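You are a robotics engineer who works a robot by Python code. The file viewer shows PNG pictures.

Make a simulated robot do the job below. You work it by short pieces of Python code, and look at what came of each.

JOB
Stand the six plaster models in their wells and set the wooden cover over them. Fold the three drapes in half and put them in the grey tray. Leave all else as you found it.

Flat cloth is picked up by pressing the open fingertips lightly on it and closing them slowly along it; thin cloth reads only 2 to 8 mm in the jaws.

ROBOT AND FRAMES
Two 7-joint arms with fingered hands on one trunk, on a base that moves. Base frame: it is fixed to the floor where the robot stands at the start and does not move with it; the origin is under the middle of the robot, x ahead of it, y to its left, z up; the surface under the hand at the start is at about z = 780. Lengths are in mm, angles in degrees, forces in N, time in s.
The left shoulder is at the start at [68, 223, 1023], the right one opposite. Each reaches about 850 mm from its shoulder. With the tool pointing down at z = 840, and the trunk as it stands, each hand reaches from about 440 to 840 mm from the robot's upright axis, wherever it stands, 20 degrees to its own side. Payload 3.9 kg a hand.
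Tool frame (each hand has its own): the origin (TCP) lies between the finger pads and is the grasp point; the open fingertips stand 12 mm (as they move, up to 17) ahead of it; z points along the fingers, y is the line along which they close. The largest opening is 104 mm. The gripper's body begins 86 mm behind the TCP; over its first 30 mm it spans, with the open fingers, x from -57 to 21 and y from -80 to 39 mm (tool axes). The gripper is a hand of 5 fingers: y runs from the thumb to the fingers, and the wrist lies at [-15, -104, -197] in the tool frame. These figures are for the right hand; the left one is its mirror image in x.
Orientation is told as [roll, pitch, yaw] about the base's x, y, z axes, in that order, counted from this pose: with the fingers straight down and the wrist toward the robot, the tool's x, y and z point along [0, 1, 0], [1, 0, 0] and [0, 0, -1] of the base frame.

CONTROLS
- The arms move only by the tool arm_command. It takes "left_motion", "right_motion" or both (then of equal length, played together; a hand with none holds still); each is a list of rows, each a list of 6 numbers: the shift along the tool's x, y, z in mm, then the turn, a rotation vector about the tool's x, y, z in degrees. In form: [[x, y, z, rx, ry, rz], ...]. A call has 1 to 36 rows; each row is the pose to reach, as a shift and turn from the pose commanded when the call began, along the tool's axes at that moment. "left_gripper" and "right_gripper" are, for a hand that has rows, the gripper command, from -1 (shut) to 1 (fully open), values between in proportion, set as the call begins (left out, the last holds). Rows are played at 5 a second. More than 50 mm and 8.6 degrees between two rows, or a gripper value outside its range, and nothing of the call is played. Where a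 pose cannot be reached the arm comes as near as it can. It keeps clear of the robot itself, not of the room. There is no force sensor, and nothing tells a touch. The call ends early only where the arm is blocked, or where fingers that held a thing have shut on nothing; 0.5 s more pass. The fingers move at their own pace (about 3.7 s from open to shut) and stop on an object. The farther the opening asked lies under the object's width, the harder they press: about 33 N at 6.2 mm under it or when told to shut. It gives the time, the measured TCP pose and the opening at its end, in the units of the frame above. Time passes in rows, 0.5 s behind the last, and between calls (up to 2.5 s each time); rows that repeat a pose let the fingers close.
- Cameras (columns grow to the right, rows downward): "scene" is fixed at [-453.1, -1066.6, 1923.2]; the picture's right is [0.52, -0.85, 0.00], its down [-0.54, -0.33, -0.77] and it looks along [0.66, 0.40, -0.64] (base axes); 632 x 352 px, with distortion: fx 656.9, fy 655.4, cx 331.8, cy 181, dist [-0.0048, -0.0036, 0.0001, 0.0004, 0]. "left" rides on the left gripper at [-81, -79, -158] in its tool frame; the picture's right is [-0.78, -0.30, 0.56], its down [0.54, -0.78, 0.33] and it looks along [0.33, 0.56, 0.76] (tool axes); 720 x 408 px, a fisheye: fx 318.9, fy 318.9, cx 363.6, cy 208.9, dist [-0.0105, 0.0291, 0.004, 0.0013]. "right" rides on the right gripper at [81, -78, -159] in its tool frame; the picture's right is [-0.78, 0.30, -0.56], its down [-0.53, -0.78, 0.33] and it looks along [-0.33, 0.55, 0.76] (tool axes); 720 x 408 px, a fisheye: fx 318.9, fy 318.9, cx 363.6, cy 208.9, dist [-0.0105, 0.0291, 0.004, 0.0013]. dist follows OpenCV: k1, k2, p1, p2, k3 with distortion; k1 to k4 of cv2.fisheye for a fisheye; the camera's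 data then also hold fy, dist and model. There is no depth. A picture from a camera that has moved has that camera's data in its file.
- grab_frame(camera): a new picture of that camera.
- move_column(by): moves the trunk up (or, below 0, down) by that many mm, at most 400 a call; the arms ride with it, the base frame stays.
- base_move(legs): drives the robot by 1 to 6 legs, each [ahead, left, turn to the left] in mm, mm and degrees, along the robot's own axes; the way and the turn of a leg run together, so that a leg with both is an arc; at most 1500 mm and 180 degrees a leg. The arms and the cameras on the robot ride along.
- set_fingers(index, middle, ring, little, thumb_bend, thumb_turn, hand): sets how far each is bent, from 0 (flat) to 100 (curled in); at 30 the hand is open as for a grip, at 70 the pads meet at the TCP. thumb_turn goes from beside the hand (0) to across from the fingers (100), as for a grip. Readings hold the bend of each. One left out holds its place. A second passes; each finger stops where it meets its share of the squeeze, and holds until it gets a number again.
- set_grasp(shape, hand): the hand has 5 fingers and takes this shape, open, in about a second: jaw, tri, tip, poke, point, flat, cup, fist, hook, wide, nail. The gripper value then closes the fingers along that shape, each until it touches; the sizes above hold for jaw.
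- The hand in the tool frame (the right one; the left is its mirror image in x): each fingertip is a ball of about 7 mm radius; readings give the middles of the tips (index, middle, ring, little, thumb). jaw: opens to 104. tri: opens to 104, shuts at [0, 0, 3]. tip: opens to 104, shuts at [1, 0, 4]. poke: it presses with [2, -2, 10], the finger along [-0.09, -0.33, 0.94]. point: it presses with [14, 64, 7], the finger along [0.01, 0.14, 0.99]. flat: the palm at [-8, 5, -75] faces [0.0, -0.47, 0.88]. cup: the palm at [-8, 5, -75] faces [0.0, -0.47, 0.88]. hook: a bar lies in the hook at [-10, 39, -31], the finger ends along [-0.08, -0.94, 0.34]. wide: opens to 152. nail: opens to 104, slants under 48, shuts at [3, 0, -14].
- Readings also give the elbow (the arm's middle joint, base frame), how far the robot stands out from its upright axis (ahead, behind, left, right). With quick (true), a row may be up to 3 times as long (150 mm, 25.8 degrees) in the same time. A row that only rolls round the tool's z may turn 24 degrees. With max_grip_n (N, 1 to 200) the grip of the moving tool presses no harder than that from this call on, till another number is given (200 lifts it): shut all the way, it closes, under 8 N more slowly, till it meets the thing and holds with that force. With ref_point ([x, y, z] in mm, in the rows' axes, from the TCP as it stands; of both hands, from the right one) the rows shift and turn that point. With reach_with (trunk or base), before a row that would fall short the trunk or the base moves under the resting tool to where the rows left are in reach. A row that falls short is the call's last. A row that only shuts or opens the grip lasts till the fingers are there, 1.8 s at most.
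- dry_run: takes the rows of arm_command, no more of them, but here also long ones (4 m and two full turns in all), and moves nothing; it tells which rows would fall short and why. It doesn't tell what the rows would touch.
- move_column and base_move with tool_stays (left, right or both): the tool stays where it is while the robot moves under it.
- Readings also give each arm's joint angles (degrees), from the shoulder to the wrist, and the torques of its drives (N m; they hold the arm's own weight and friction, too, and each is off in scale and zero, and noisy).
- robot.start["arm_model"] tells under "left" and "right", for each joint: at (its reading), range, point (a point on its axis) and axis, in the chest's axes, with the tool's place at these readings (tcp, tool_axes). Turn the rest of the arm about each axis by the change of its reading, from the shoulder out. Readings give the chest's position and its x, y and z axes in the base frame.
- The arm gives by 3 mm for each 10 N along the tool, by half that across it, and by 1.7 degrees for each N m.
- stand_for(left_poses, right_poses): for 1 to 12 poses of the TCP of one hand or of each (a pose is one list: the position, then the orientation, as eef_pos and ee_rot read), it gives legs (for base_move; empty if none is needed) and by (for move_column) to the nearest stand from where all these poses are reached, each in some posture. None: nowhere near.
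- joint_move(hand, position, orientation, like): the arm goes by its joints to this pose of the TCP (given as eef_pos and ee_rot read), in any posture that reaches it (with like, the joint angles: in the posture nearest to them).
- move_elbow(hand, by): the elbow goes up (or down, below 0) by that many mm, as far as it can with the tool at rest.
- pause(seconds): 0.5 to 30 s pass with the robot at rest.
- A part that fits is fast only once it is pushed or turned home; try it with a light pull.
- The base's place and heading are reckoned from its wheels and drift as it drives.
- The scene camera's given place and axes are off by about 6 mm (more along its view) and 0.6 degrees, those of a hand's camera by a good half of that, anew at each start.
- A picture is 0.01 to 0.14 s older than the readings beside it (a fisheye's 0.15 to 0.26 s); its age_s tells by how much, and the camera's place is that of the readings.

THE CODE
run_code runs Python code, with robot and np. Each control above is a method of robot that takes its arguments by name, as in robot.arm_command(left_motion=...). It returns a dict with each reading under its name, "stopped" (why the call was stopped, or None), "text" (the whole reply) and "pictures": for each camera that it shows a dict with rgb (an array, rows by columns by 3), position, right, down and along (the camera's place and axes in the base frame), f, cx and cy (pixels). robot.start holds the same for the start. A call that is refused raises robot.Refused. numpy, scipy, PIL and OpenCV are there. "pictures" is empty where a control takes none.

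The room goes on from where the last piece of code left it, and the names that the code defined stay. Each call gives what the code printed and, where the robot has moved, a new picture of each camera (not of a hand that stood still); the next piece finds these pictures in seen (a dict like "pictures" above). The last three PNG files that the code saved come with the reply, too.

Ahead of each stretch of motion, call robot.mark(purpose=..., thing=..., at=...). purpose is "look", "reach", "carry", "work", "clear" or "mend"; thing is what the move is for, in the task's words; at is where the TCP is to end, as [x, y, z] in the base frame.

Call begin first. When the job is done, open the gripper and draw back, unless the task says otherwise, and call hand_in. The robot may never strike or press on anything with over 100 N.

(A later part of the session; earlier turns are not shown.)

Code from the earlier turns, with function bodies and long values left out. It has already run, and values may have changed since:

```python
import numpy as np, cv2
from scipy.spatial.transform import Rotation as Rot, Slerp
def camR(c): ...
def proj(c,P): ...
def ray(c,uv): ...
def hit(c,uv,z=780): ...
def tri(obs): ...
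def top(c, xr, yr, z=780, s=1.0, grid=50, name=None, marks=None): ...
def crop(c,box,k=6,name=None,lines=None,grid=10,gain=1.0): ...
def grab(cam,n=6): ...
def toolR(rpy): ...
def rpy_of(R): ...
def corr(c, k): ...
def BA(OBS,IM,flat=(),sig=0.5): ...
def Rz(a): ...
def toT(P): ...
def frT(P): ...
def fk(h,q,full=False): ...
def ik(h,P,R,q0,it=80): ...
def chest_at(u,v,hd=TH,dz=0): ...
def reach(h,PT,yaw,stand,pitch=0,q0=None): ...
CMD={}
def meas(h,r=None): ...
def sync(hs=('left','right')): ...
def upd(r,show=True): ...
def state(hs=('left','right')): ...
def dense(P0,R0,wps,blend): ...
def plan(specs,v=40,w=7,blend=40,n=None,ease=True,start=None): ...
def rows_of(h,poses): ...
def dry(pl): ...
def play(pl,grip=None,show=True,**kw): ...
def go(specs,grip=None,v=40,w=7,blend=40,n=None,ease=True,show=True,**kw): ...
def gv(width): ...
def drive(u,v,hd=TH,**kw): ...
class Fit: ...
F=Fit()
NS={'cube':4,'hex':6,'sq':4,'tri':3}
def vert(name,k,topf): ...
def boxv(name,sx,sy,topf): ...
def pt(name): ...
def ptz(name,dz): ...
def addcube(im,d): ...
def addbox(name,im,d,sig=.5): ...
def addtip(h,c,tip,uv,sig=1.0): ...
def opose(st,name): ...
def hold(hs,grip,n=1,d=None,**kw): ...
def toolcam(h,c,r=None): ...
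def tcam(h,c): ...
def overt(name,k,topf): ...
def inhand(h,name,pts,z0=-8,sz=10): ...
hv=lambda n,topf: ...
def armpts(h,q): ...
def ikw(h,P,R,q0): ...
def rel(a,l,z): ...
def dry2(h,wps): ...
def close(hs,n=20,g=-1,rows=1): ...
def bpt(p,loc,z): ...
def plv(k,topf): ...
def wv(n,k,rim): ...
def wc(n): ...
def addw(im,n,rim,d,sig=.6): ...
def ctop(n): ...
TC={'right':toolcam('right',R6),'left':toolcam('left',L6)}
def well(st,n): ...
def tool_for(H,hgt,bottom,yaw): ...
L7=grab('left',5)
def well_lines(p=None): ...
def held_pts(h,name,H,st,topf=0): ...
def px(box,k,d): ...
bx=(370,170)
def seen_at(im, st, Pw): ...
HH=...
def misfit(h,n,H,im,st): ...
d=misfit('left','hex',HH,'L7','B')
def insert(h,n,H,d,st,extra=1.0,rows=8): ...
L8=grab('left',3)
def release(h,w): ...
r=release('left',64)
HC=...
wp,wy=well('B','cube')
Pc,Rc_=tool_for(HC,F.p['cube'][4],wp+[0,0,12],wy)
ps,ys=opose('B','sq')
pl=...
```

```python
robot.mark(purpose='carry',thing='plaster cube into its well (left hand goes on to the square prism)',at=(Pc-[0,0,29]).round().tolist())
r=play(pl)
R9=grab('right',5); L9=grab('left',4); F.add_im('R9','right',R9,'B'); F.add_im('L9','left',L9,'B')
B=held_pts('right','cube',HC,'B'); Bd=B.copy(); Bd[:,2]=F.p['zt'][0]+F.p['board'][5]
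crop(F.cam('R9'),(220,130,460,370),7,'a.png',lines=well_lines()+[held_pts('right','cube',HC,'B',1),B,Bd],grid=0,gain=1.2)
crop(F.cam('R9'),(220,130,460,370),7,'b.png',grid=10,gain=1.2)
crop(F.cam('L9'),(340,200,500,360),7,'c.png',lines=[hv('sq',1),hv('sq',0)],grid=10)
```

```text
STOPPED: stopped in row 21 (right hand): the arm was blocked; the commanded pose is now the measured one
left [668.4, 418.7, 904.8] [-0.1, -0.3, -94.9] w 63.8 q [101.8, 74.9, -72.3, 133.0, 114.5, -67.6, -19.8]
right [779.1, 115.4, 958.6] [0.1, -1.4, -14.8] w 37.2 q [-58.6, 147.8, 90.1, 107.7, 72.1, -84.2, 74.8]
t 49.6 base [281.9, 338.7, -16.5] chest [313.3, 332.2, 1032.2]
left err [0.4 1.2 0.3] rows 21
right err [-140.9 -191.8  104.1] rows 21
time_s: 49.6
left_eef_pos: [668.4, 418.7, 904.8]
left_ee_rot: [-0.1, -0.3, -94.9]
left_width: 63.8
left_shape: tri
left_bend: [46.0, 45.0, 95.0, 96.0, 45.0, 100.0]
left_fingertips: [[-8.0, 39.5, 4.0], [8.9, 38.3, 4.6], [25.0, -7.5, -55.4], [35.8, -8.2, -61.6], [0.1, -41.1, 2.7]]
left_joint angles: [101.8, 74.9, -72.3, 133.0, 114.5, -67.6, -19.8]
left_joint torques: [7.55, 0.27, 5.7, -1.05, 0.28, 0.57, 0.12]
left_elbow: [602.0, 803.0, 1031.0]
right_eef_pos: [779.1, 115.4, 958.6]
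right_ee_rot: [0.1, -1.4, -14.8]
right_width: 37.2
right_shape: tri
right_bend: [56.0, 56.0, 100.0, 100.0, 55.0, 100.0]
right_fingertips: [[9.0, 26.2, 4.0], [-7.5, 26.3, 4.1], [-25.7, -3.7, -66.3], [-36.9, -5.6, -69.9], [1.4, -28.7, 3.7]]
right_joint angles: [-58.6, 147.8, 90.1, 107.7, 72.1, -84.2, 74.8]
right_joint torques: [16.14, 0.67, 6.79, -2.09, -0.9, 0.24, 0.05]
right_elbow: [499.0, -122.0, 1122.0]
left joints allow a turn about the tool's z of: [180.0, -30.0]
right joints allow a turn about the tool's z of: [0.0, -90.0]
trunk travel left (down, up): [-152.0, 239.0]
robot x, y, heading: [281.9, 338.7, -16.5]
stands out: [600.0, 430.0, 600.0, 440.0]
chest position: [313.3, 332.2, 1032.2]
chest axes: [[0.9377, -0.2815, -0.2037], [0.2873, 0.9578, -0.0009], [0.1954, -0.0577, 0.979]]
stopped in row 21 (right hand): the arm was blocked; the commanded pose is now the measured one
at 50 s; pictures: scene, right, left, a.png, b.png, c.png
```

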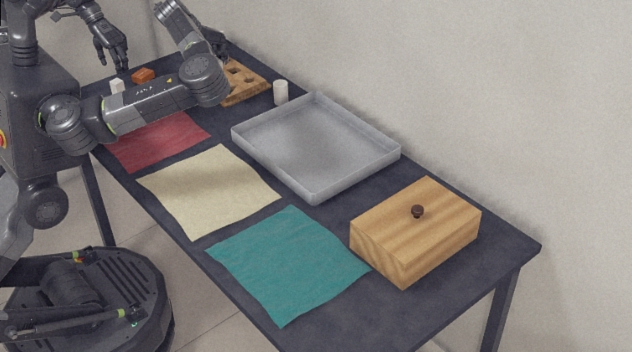

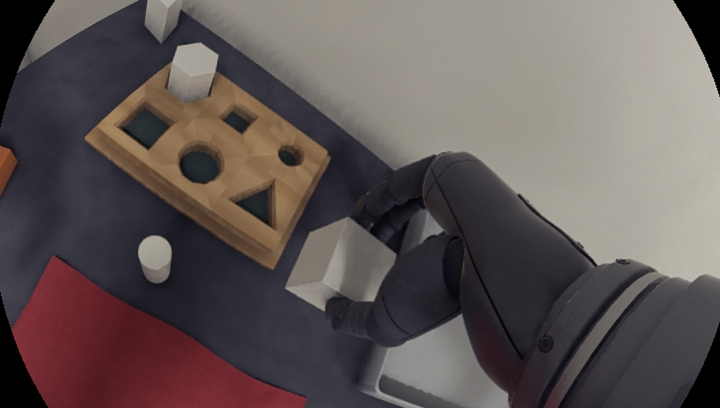

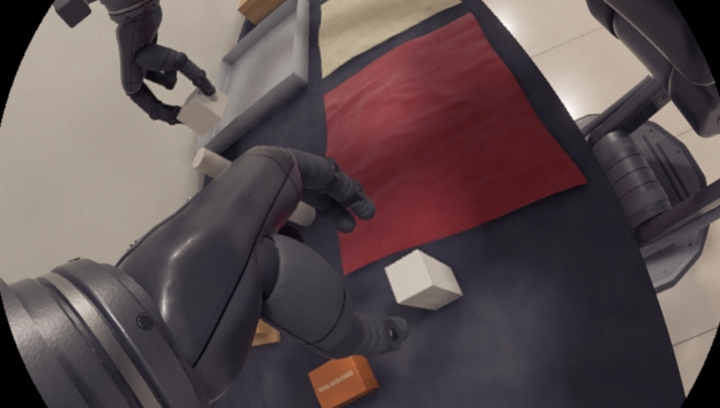

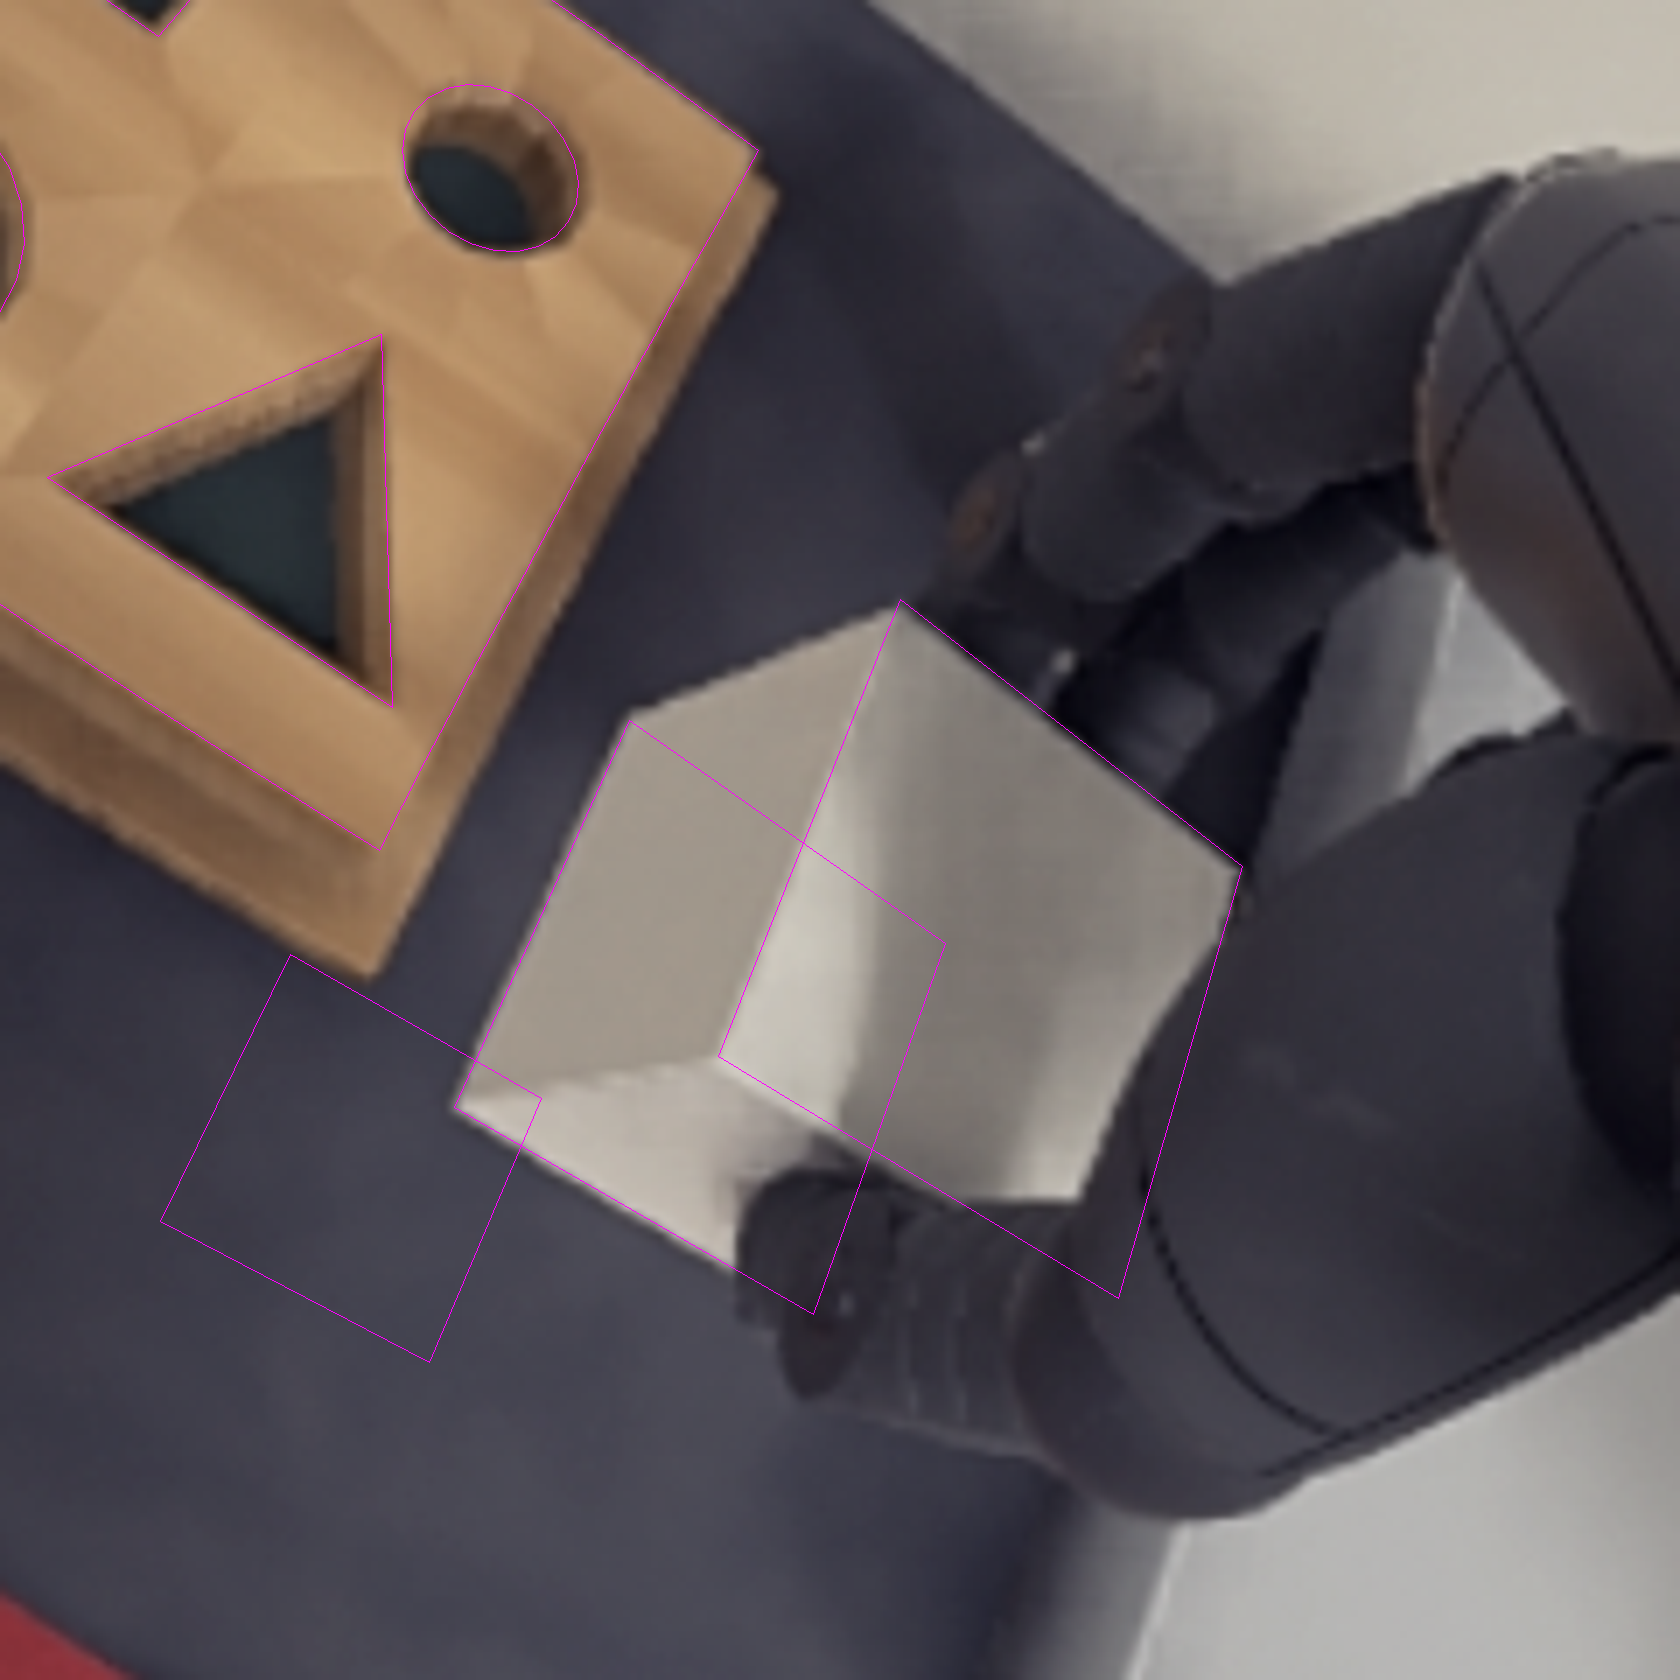

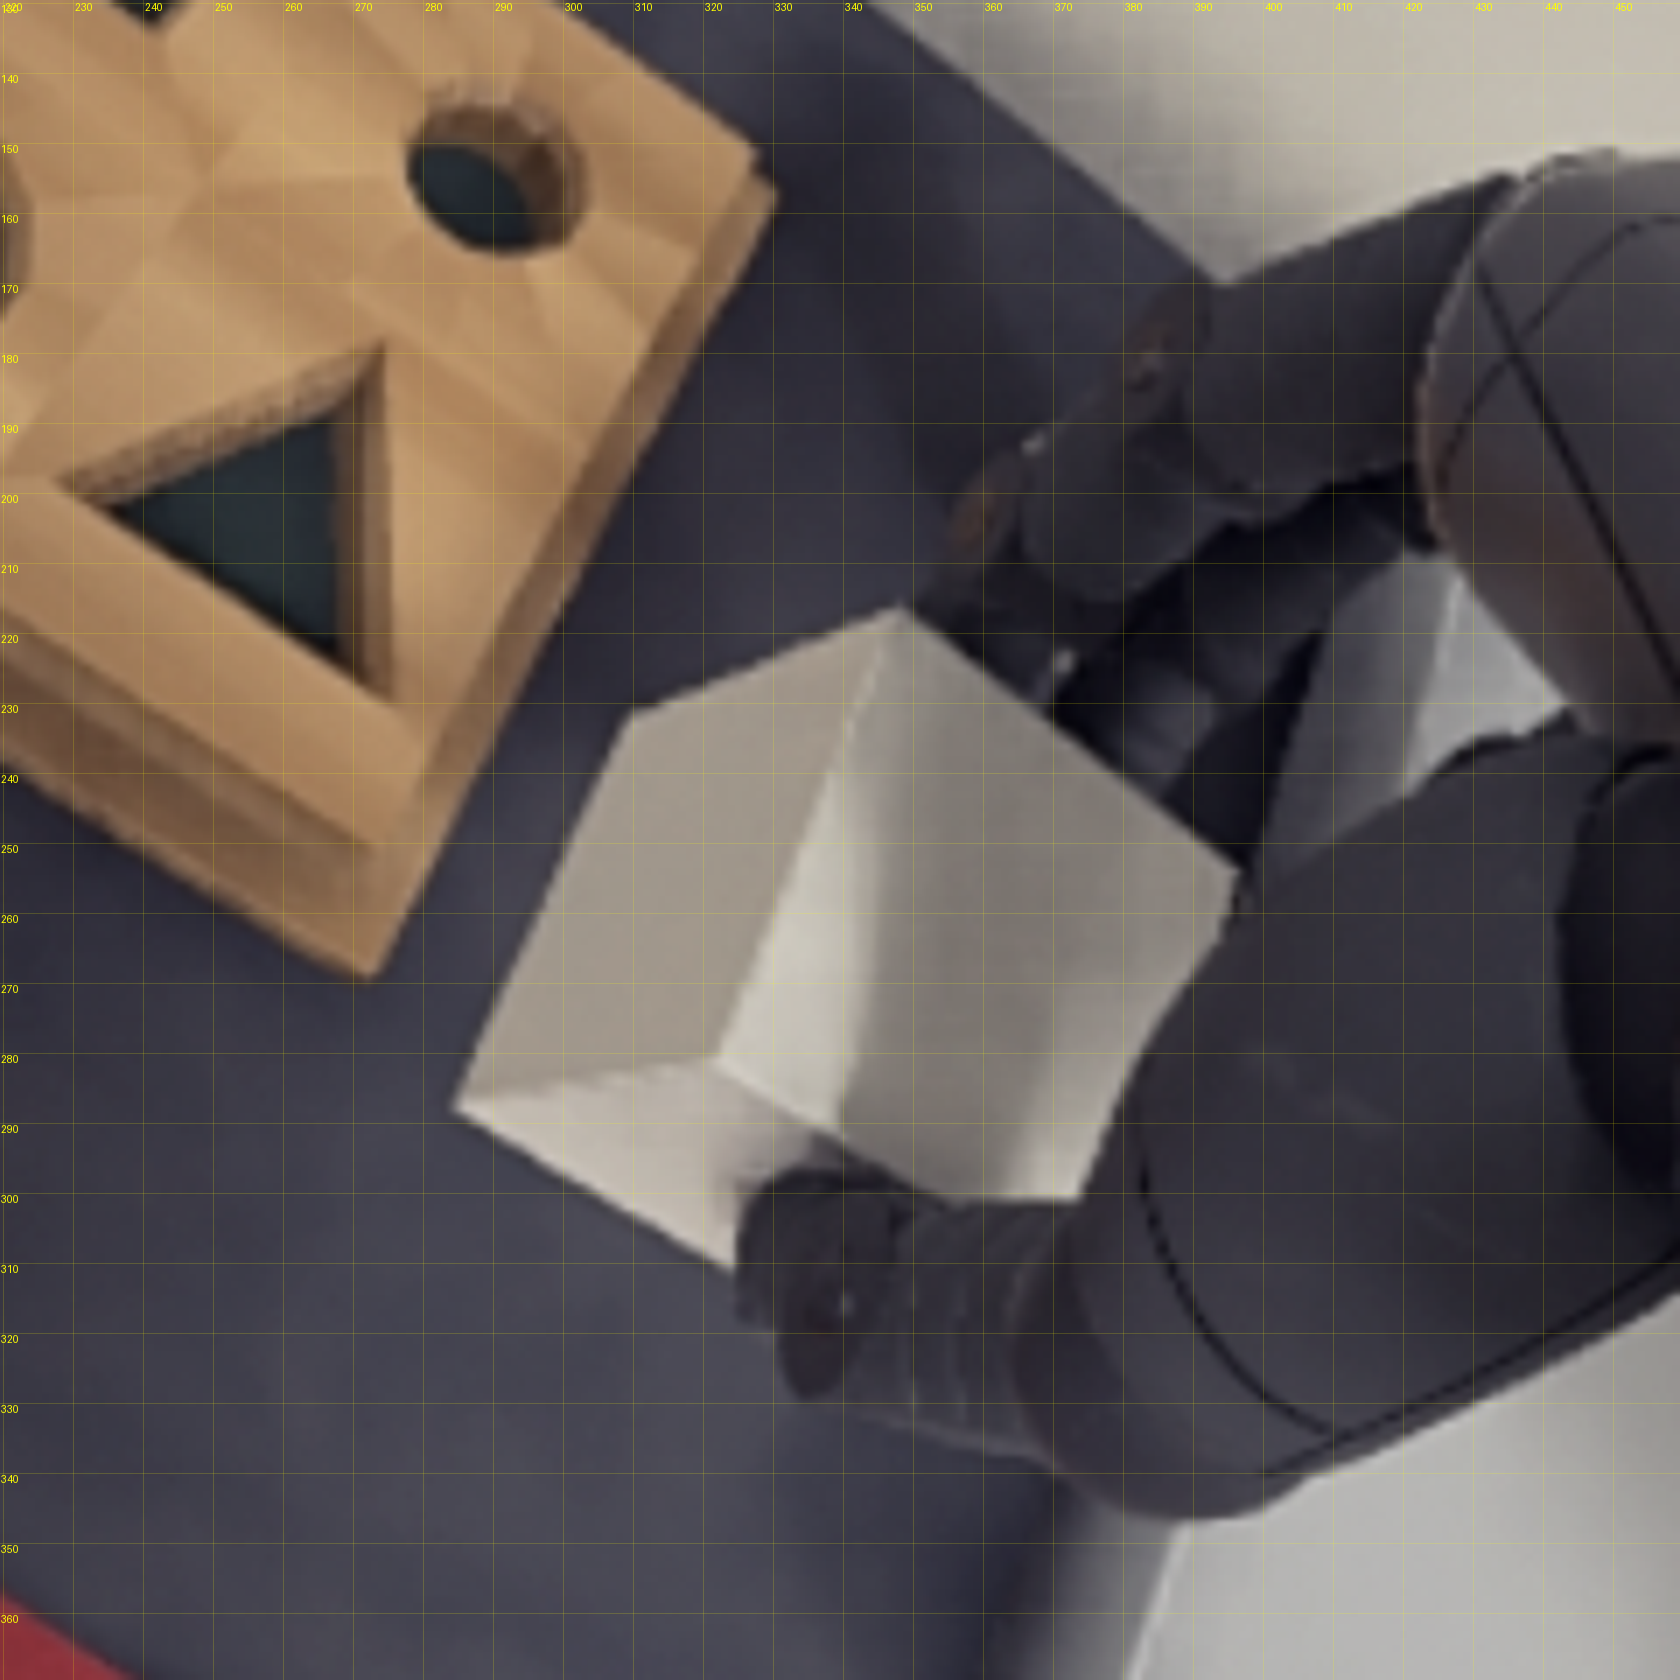

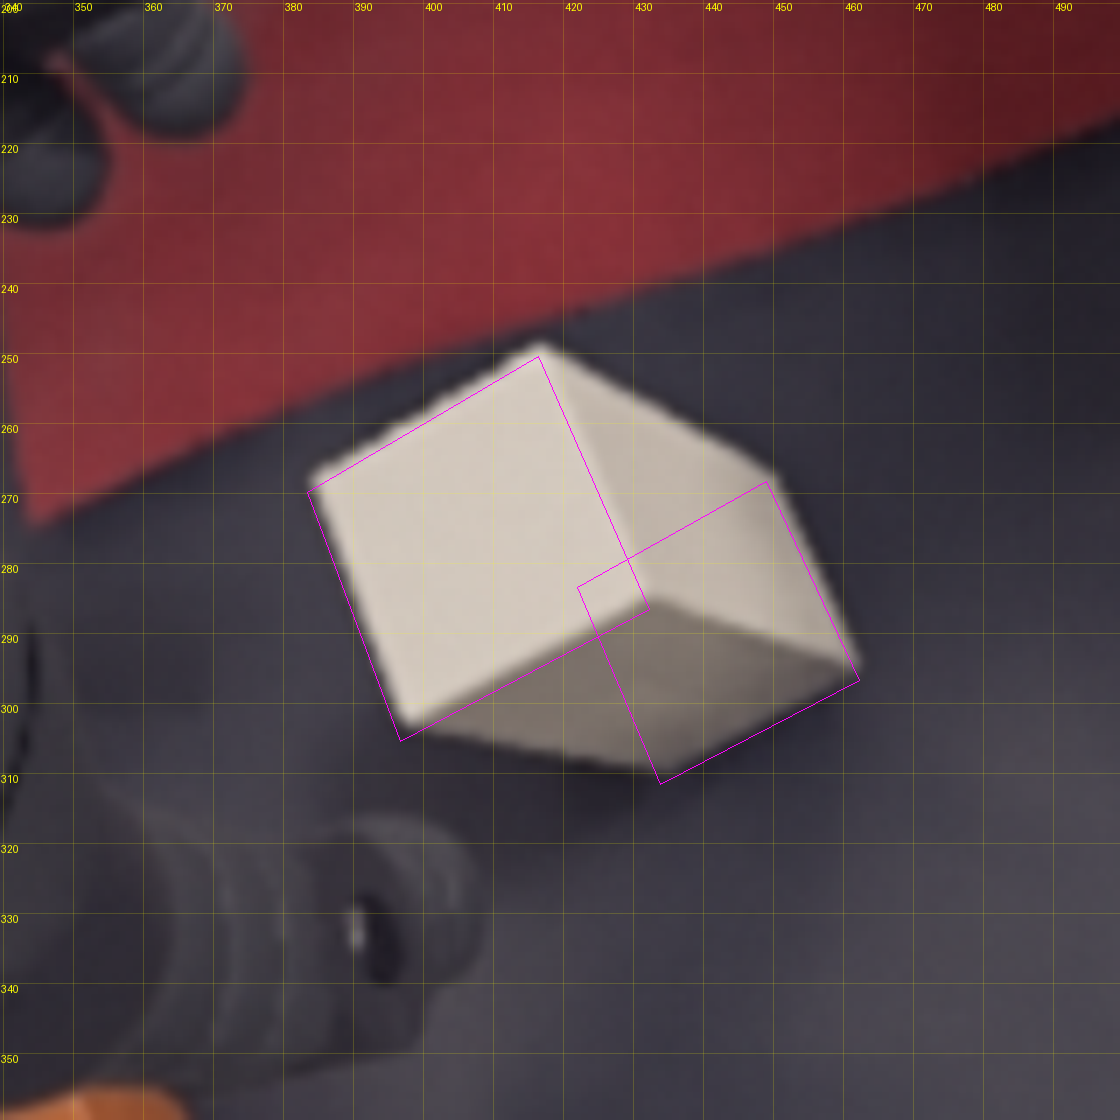

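```python
for (k,t),uv in px((340,200),7,{(2,1):(541,340),(3,1):(308,479),(0,1):(403,727),(1,1):(650,596),(2,0):(777,473),(1,0):(864,667),(0,0):(665,773)}).items(): F.add('L9',vert('sq',k,t),uv,tag='sq')
bx=(220,130)
addw('R9','tri',1,px(bx,7,{0:(386,337),1:(50,480),2:(396,708)})); addbox('board','R9',px(bx,7,{'TFR':(762,152),'TNR':(379,855)}))
F.add('R9',wc('scyl'),px(bx,7,{0:(496,172)})[0],tag='wscyl')
F.solve(verbose=False); F.show('calleft','calright','zt','stB','sq','board','imL9','imR9')
gs=seen_at('L9','B',[*F.p['sq'][:2],F.p['zt'][0]+F.p['sq'][4]-15]); ys=opose('B','sq')[1]; print(gs,ys)
robot.mark(purpose='mend',thing='right arm posture for the cube (left hand reaches for the square prism)',at=rel(420,-410,965).round().tolist())
r=go({'right':[(rel(420,-410,965),[0,0,-17])],'left':[(gs+[0,0,40],[0,0,ys-90]),(gs,None)]},{'left':gv(52)},v=38,blend=15)
r=upd(robot.move_elbow(hand='right',by=-110),['right']); print(r['right_elbow'],r['text'][-300:])
```

```text
calleft [0.04, -0.18, -0.03, -1.68, 1.14, 4.61] +- [0.09, 0.12, 0.08, 0.62, 0.59, 0.97]
calright [-0.17, 0.01, 0.16, 4.19, -0.04, -2.48] +- [0.11, 0.1, 0.08, 0.62, 0.6, 1.13]
zt [779.77] +- [1.06]
stB [-1.56, -2.96, -0.06] +- [1.4, 1.85, 0.17]
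sq [665.61, 413.72, -5.05, 30.2, 74.92] +- [1.55, 1.0, 0.33, 0.21, 0.72]
board [934.3, 214.77, -15.7, 160.77, 240.98, 26.17] +- [1.5, 1.28, 0.19, 0.71, 0.69, 0.7]
imL9 [0.01, 0.01, -0.0, -0.11, 0.09, 0.06] +- [0.06, 0.06, 0.06, 0.46, 0.49, 0.49]
imR9 [-0.01, 0.02, 0.0, -0.13, -0.11, -0.03] +- [0.06, 0.06, 0.06, 0.44, 0.42, 0.48]
[666.9 417.1 839.7] -4.988534397470165
right [566.7, -175.1, 963.8] [0.1, 0.0, -17.3] w 38.4 q [-36.0, 87.4, 77.0, 120.7, 85.6, -83.7, 28.9]
left [666.4, 415.1, 840.0] [0.2, 0.1, -94.9] w 52.1 q [93.0, 75.9, -77.7, 135.4, 104.2, -59.5, -22.1]
t 53.2 base [281.9, 338.7, -16.5] chest [311.3, 331.2, 1033.0]
right err [-1.5 -1.4 -1.2] rows 12
left err [-0.5 -2.   0.3] rows 12
right [569.3, -174.6, 963.4] [0.0, 0.2, -17.3] w 36.5 q [45.6, 63.1, 14.1, 120.6, 70.5, -112.0, 23.2]
t 56.1 base [281.9, 338.6, -16.5] chest [313.7, 331.3, 1031.6]
[293.0, -203.0, 916.0] 3]
right_elbow: [293.0, -203.0, 916.0]
trunk travel left (down, up): [-152.0, 239.0]
robot x, y, heading: [281.9, 338.6, -16.5]
stands out: [480.0, 430.0, 600.0, 590.0]
chest position: [313.7, 331.3, 1031.6]
chest axes: [[0.9376, -0.281, -0.2049], [0.287, 0.9579, -0.0002], [0.1964, -0.0586, 0.9788]]
at 56 s; pictures: scene, right, left
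```

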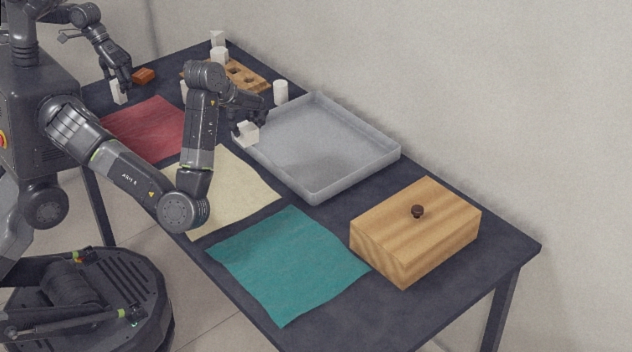

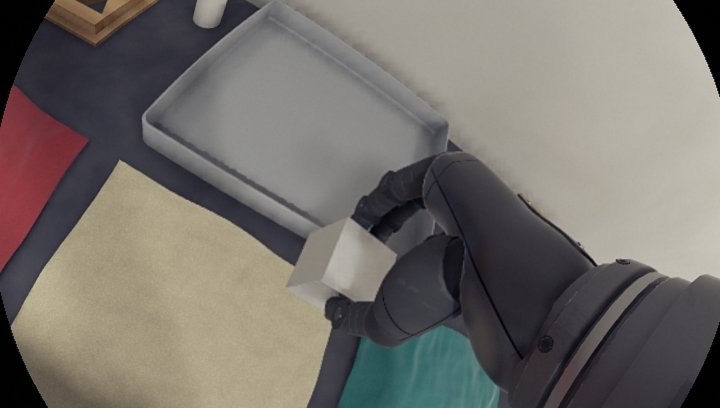

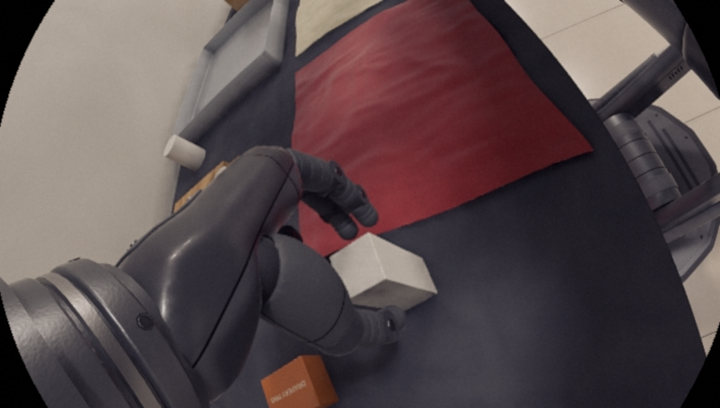

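```python
print(meas('left')[0]-gs)
robot.mark(purpose='reach',thing='square prism',at=gs.round().tolist())
r=close(['left'],16)
wp,wy=well('B','cube'); Pc,Rc_=tool_for(HC,F.p['cube'][4],wp+[0,0,12],wy)
pl=plan({'left':[(CMD['left'][0]+[0,0,90],None)],'right':[(rel(510,-190,950),[0,0,-17]),(Pc+[0,0,85],Rc_),(Pc,Rc_)]},v=38,blend=60)
print(len(pl['left']),dry(pl))
```

```text
[ 0.5 -2.1 -0.4]
left [666.2, 414.7, 839.8] [0.2, 0.1, -94.9] w 23.6 q [93.5, 76.0, -77.8, 135.6, 104.3, -59.5, -21.9]
t 58.2 base [281.9, 338.7, -16.5] chest [312.2, 331.1, 1031.7]
left tips [[-8.5, 16.7, 4.1], [8.1, 18.2, 4.1], [-0.4, -21.8, 3.2]]
20 every row is in reach
left fingertips at the last pose, as now bent (base frame): [[655.0, 399.0, 925.0], [672.0, 397.0, 926.0], [690.0, 420.0, 991.0], [702.0, 419.0, 997.0], [668.0, 437.0, 927.0]]
right fingertips at the last pose, as now bent (base frame): [[946.0, 305.0, 849.0], [942.0, 290.0, 852.0], [909.0, 290.0, 922.0], [904.0, 280.0, 928.0], [891.0, 314.0, 850.0]]
at 58 s; pictures: scene, left
```

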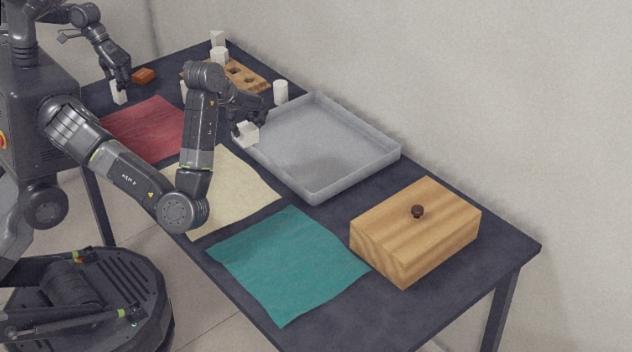

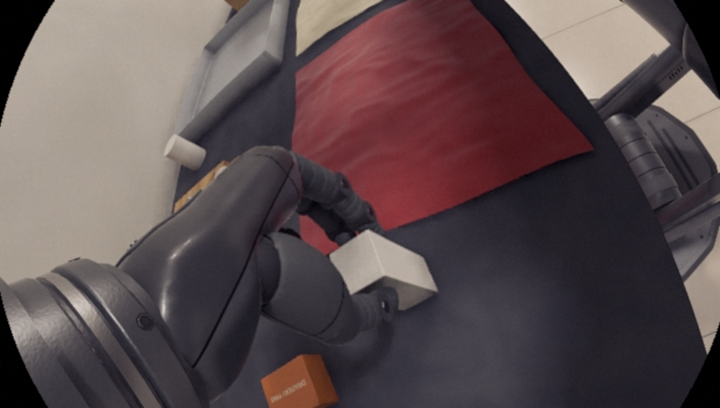

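```python
robot.mark(purpose='carry',thing='plaster cube into its well',at=(Pc-[0,0,29]).round().tolist())
r=play(pl); print(r['right_elbow'])
R10=grab('right',5); L10=grab('left',4); F.add_im('R10','right',R10,'B')
B=held_pts('right','cube',HC,'B'); Bd=B.copy(); Bd[:,2]=F.p['zt'][0]+F.p['board'][5]
crop(F.cam('R10'),(220,130,460,370),7,'a.png',lines=well_lines()+[held_pts('right','cube',HC,'B',1),B,Bd],grid=0,gain=1.2)
crop(L10,(310,210,460,330),8,'c.png',grid=10)
```

```text
left [665.7, 415.1, 929.8] [0.2, 0.0, -94.9] w 23.2 q [104.3, 72.6, -69.2, 132.2, 116.6, -70.9, -16.3]
right [918.5, 305.2, 854.4] [-6.4, -1.4, -15.5] w 37.2 q [104.6, -14.1, -89.1, 55.1, 54.3, -82.7, 67.9]
t 63.4 base [281.9, 338.7, -16.5] chest [314.1, 333.4, 1032.4]
left err [-1.2 -2.   0.1] rows 20
right err [-0.9 -2.  -0.6] rows 20
[612.0, 112.0, 1041.0]
at 63 s; pictures: scene, right, left, a.png, c.png
```

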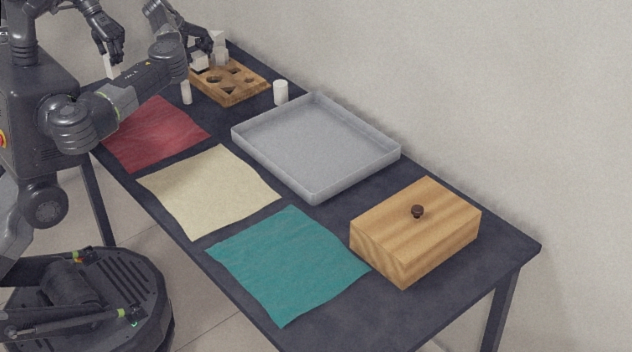

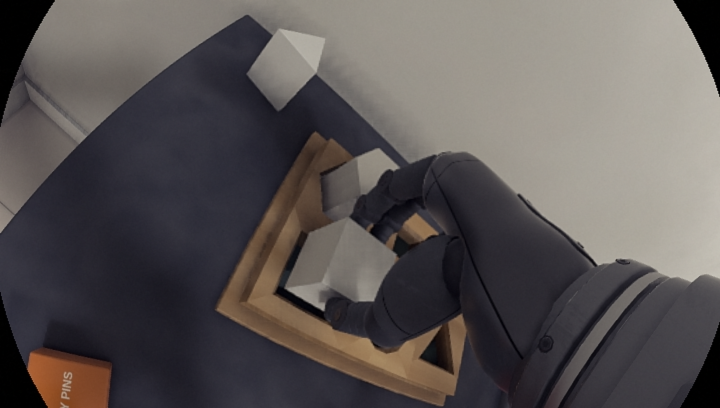

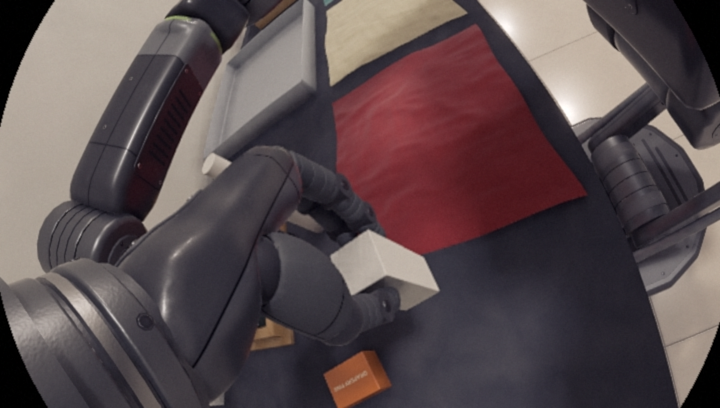

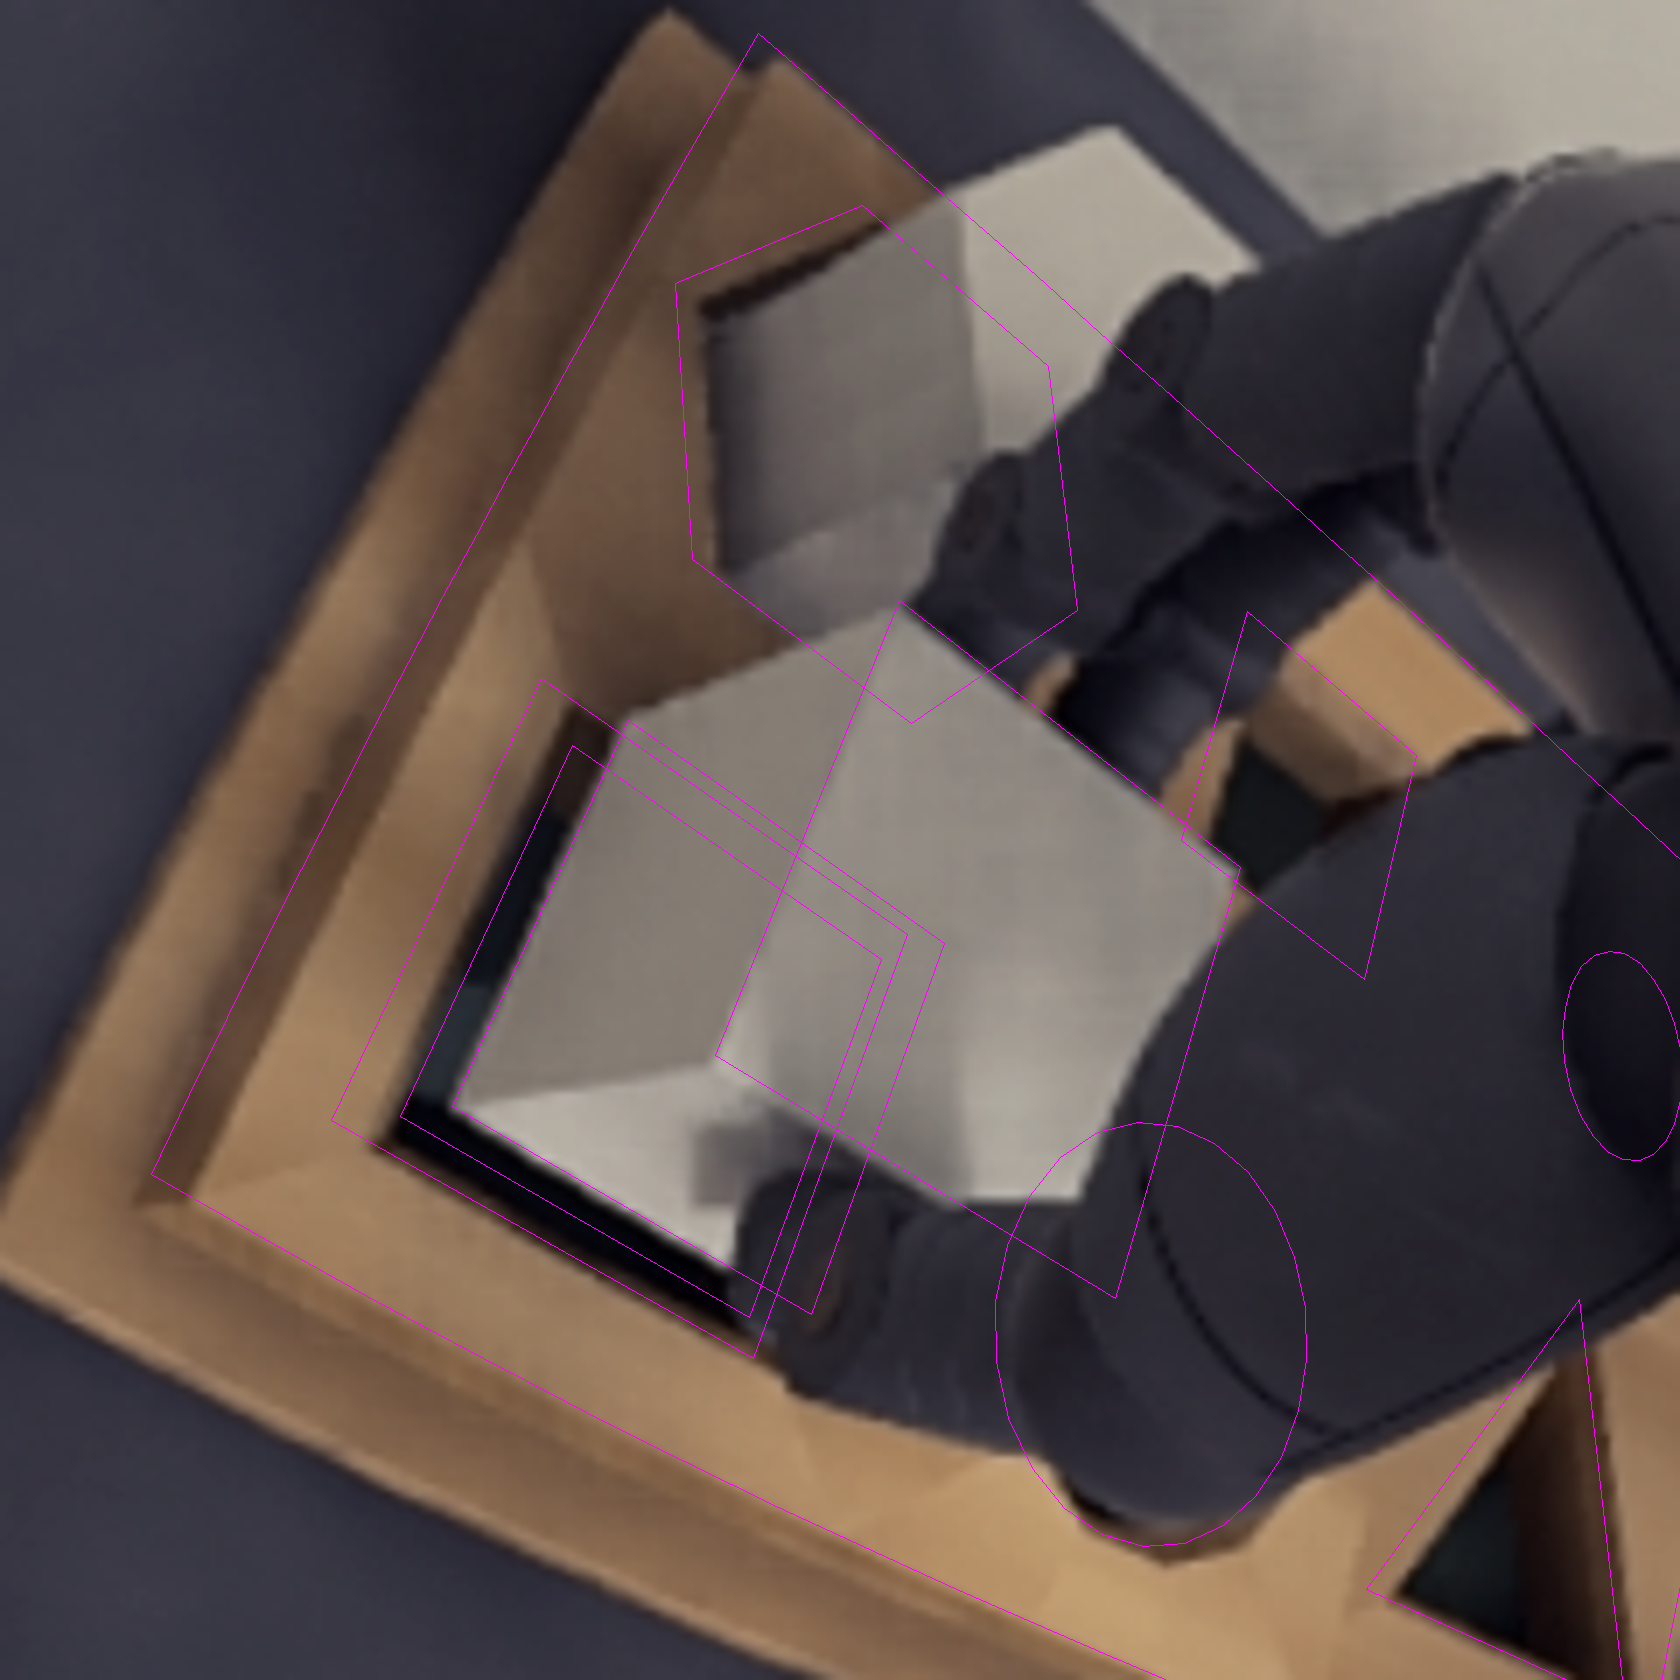

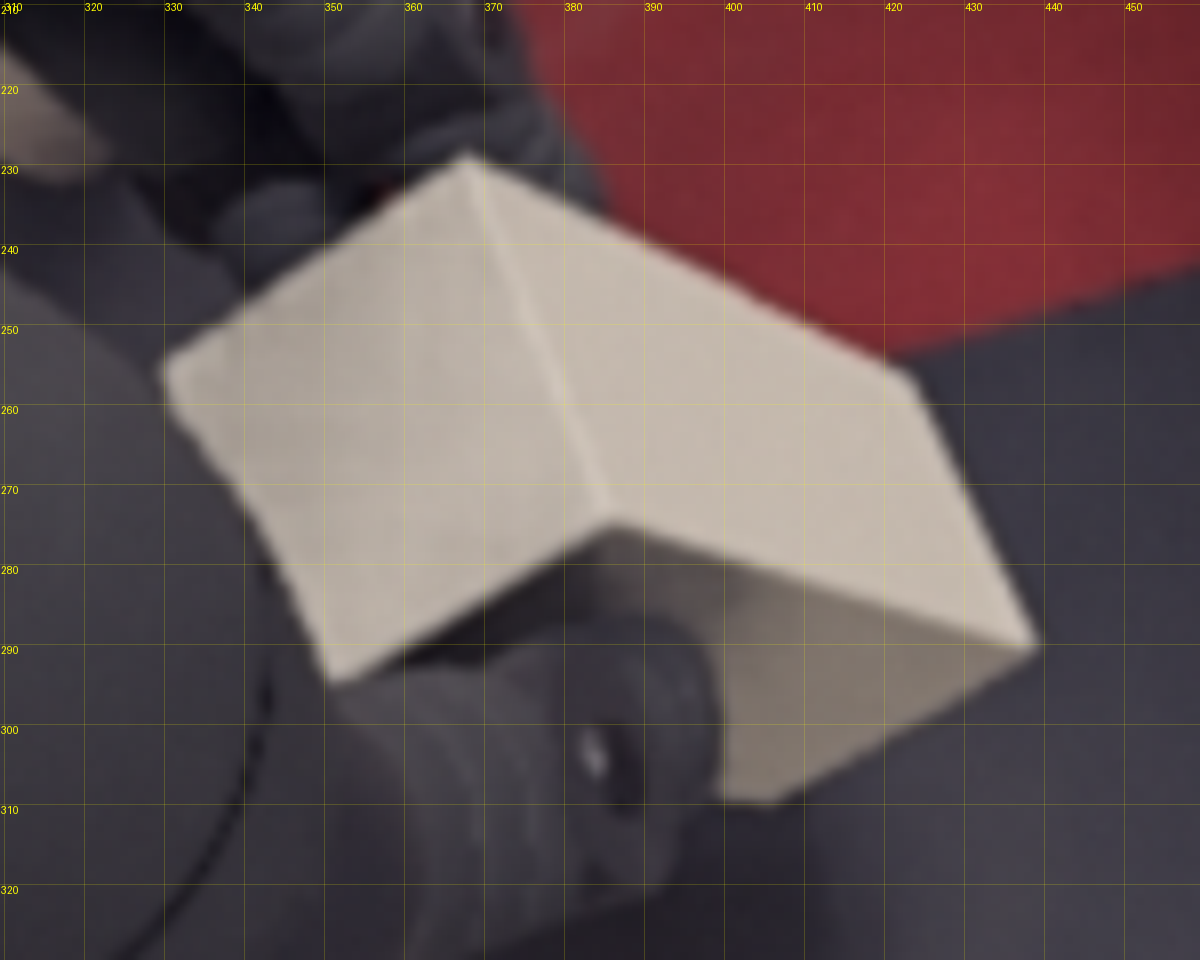

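```python
bx=(220,130)
F.prior['imR10']=(np.zeros(6),np.array([.25,.25,.25,3,3,2]))
addbox('board','R10',px(bx,7,{'TNL':(190,1203),'TFL':(778,57)})); F.add('R10',plv('FL',1),px(bx,7,{0:(668,5)})[0],tag='pl')
addw('R10','cube',1,px(bx,7,{1:(367,1148),0:(568,703)})); addw('R10','hex',1,px(bx,7,{1:(698,303),2:(718,577)})); addw('R10','tri',1,px(bx,7,{1:(1390,1601)}))
F.solve(free=['imR10'],only=['R10']); F.show('imR10')
d=misfit('right','cube',HC,'R10','B')
B=held_pts('right','cube',HC,'B')
def overlay(h,n,H,im,st,box,k=7,name='a.png',d=None):
    cam,c,_=F.im[im]; b=corr(c,F.p['cal'+cam]); Ls=[np.array([seen_at(im,st,q) for q in L]) for L in well_lines()]
    if n:
        T_=F.o_of(st,held_pts(h,n,H,st,1)); B=F.o_of(st,held_pts(h,n,H,st,0)); Ls+=[T_,B]
        if d is not None: Ls.append(B+[0,0,d[2]])
    crop(b,box,k,name,lines=Ls,grid=0,gain=1.3)
overlay('right','cube',HC,'R10','B',(200,120,480,408),6,d=d)
crop(R10,(230,10,340,120),10,'b.png',grid=10)
```

```text
R10 n 8 rms 0.30 []
imR10 [0.03, -0.07, -0.2, -3.21, -2.45, -0.5] +- [0.18, 0.22, 0.14, 1.04, 0.85, 0.7]
well - bottom [ -0.8  -1.6 -10.5] object rpy [  0.2   0.  -15.8] well yaw -15.6
at 63 s; pictures: a.png, b.png
```

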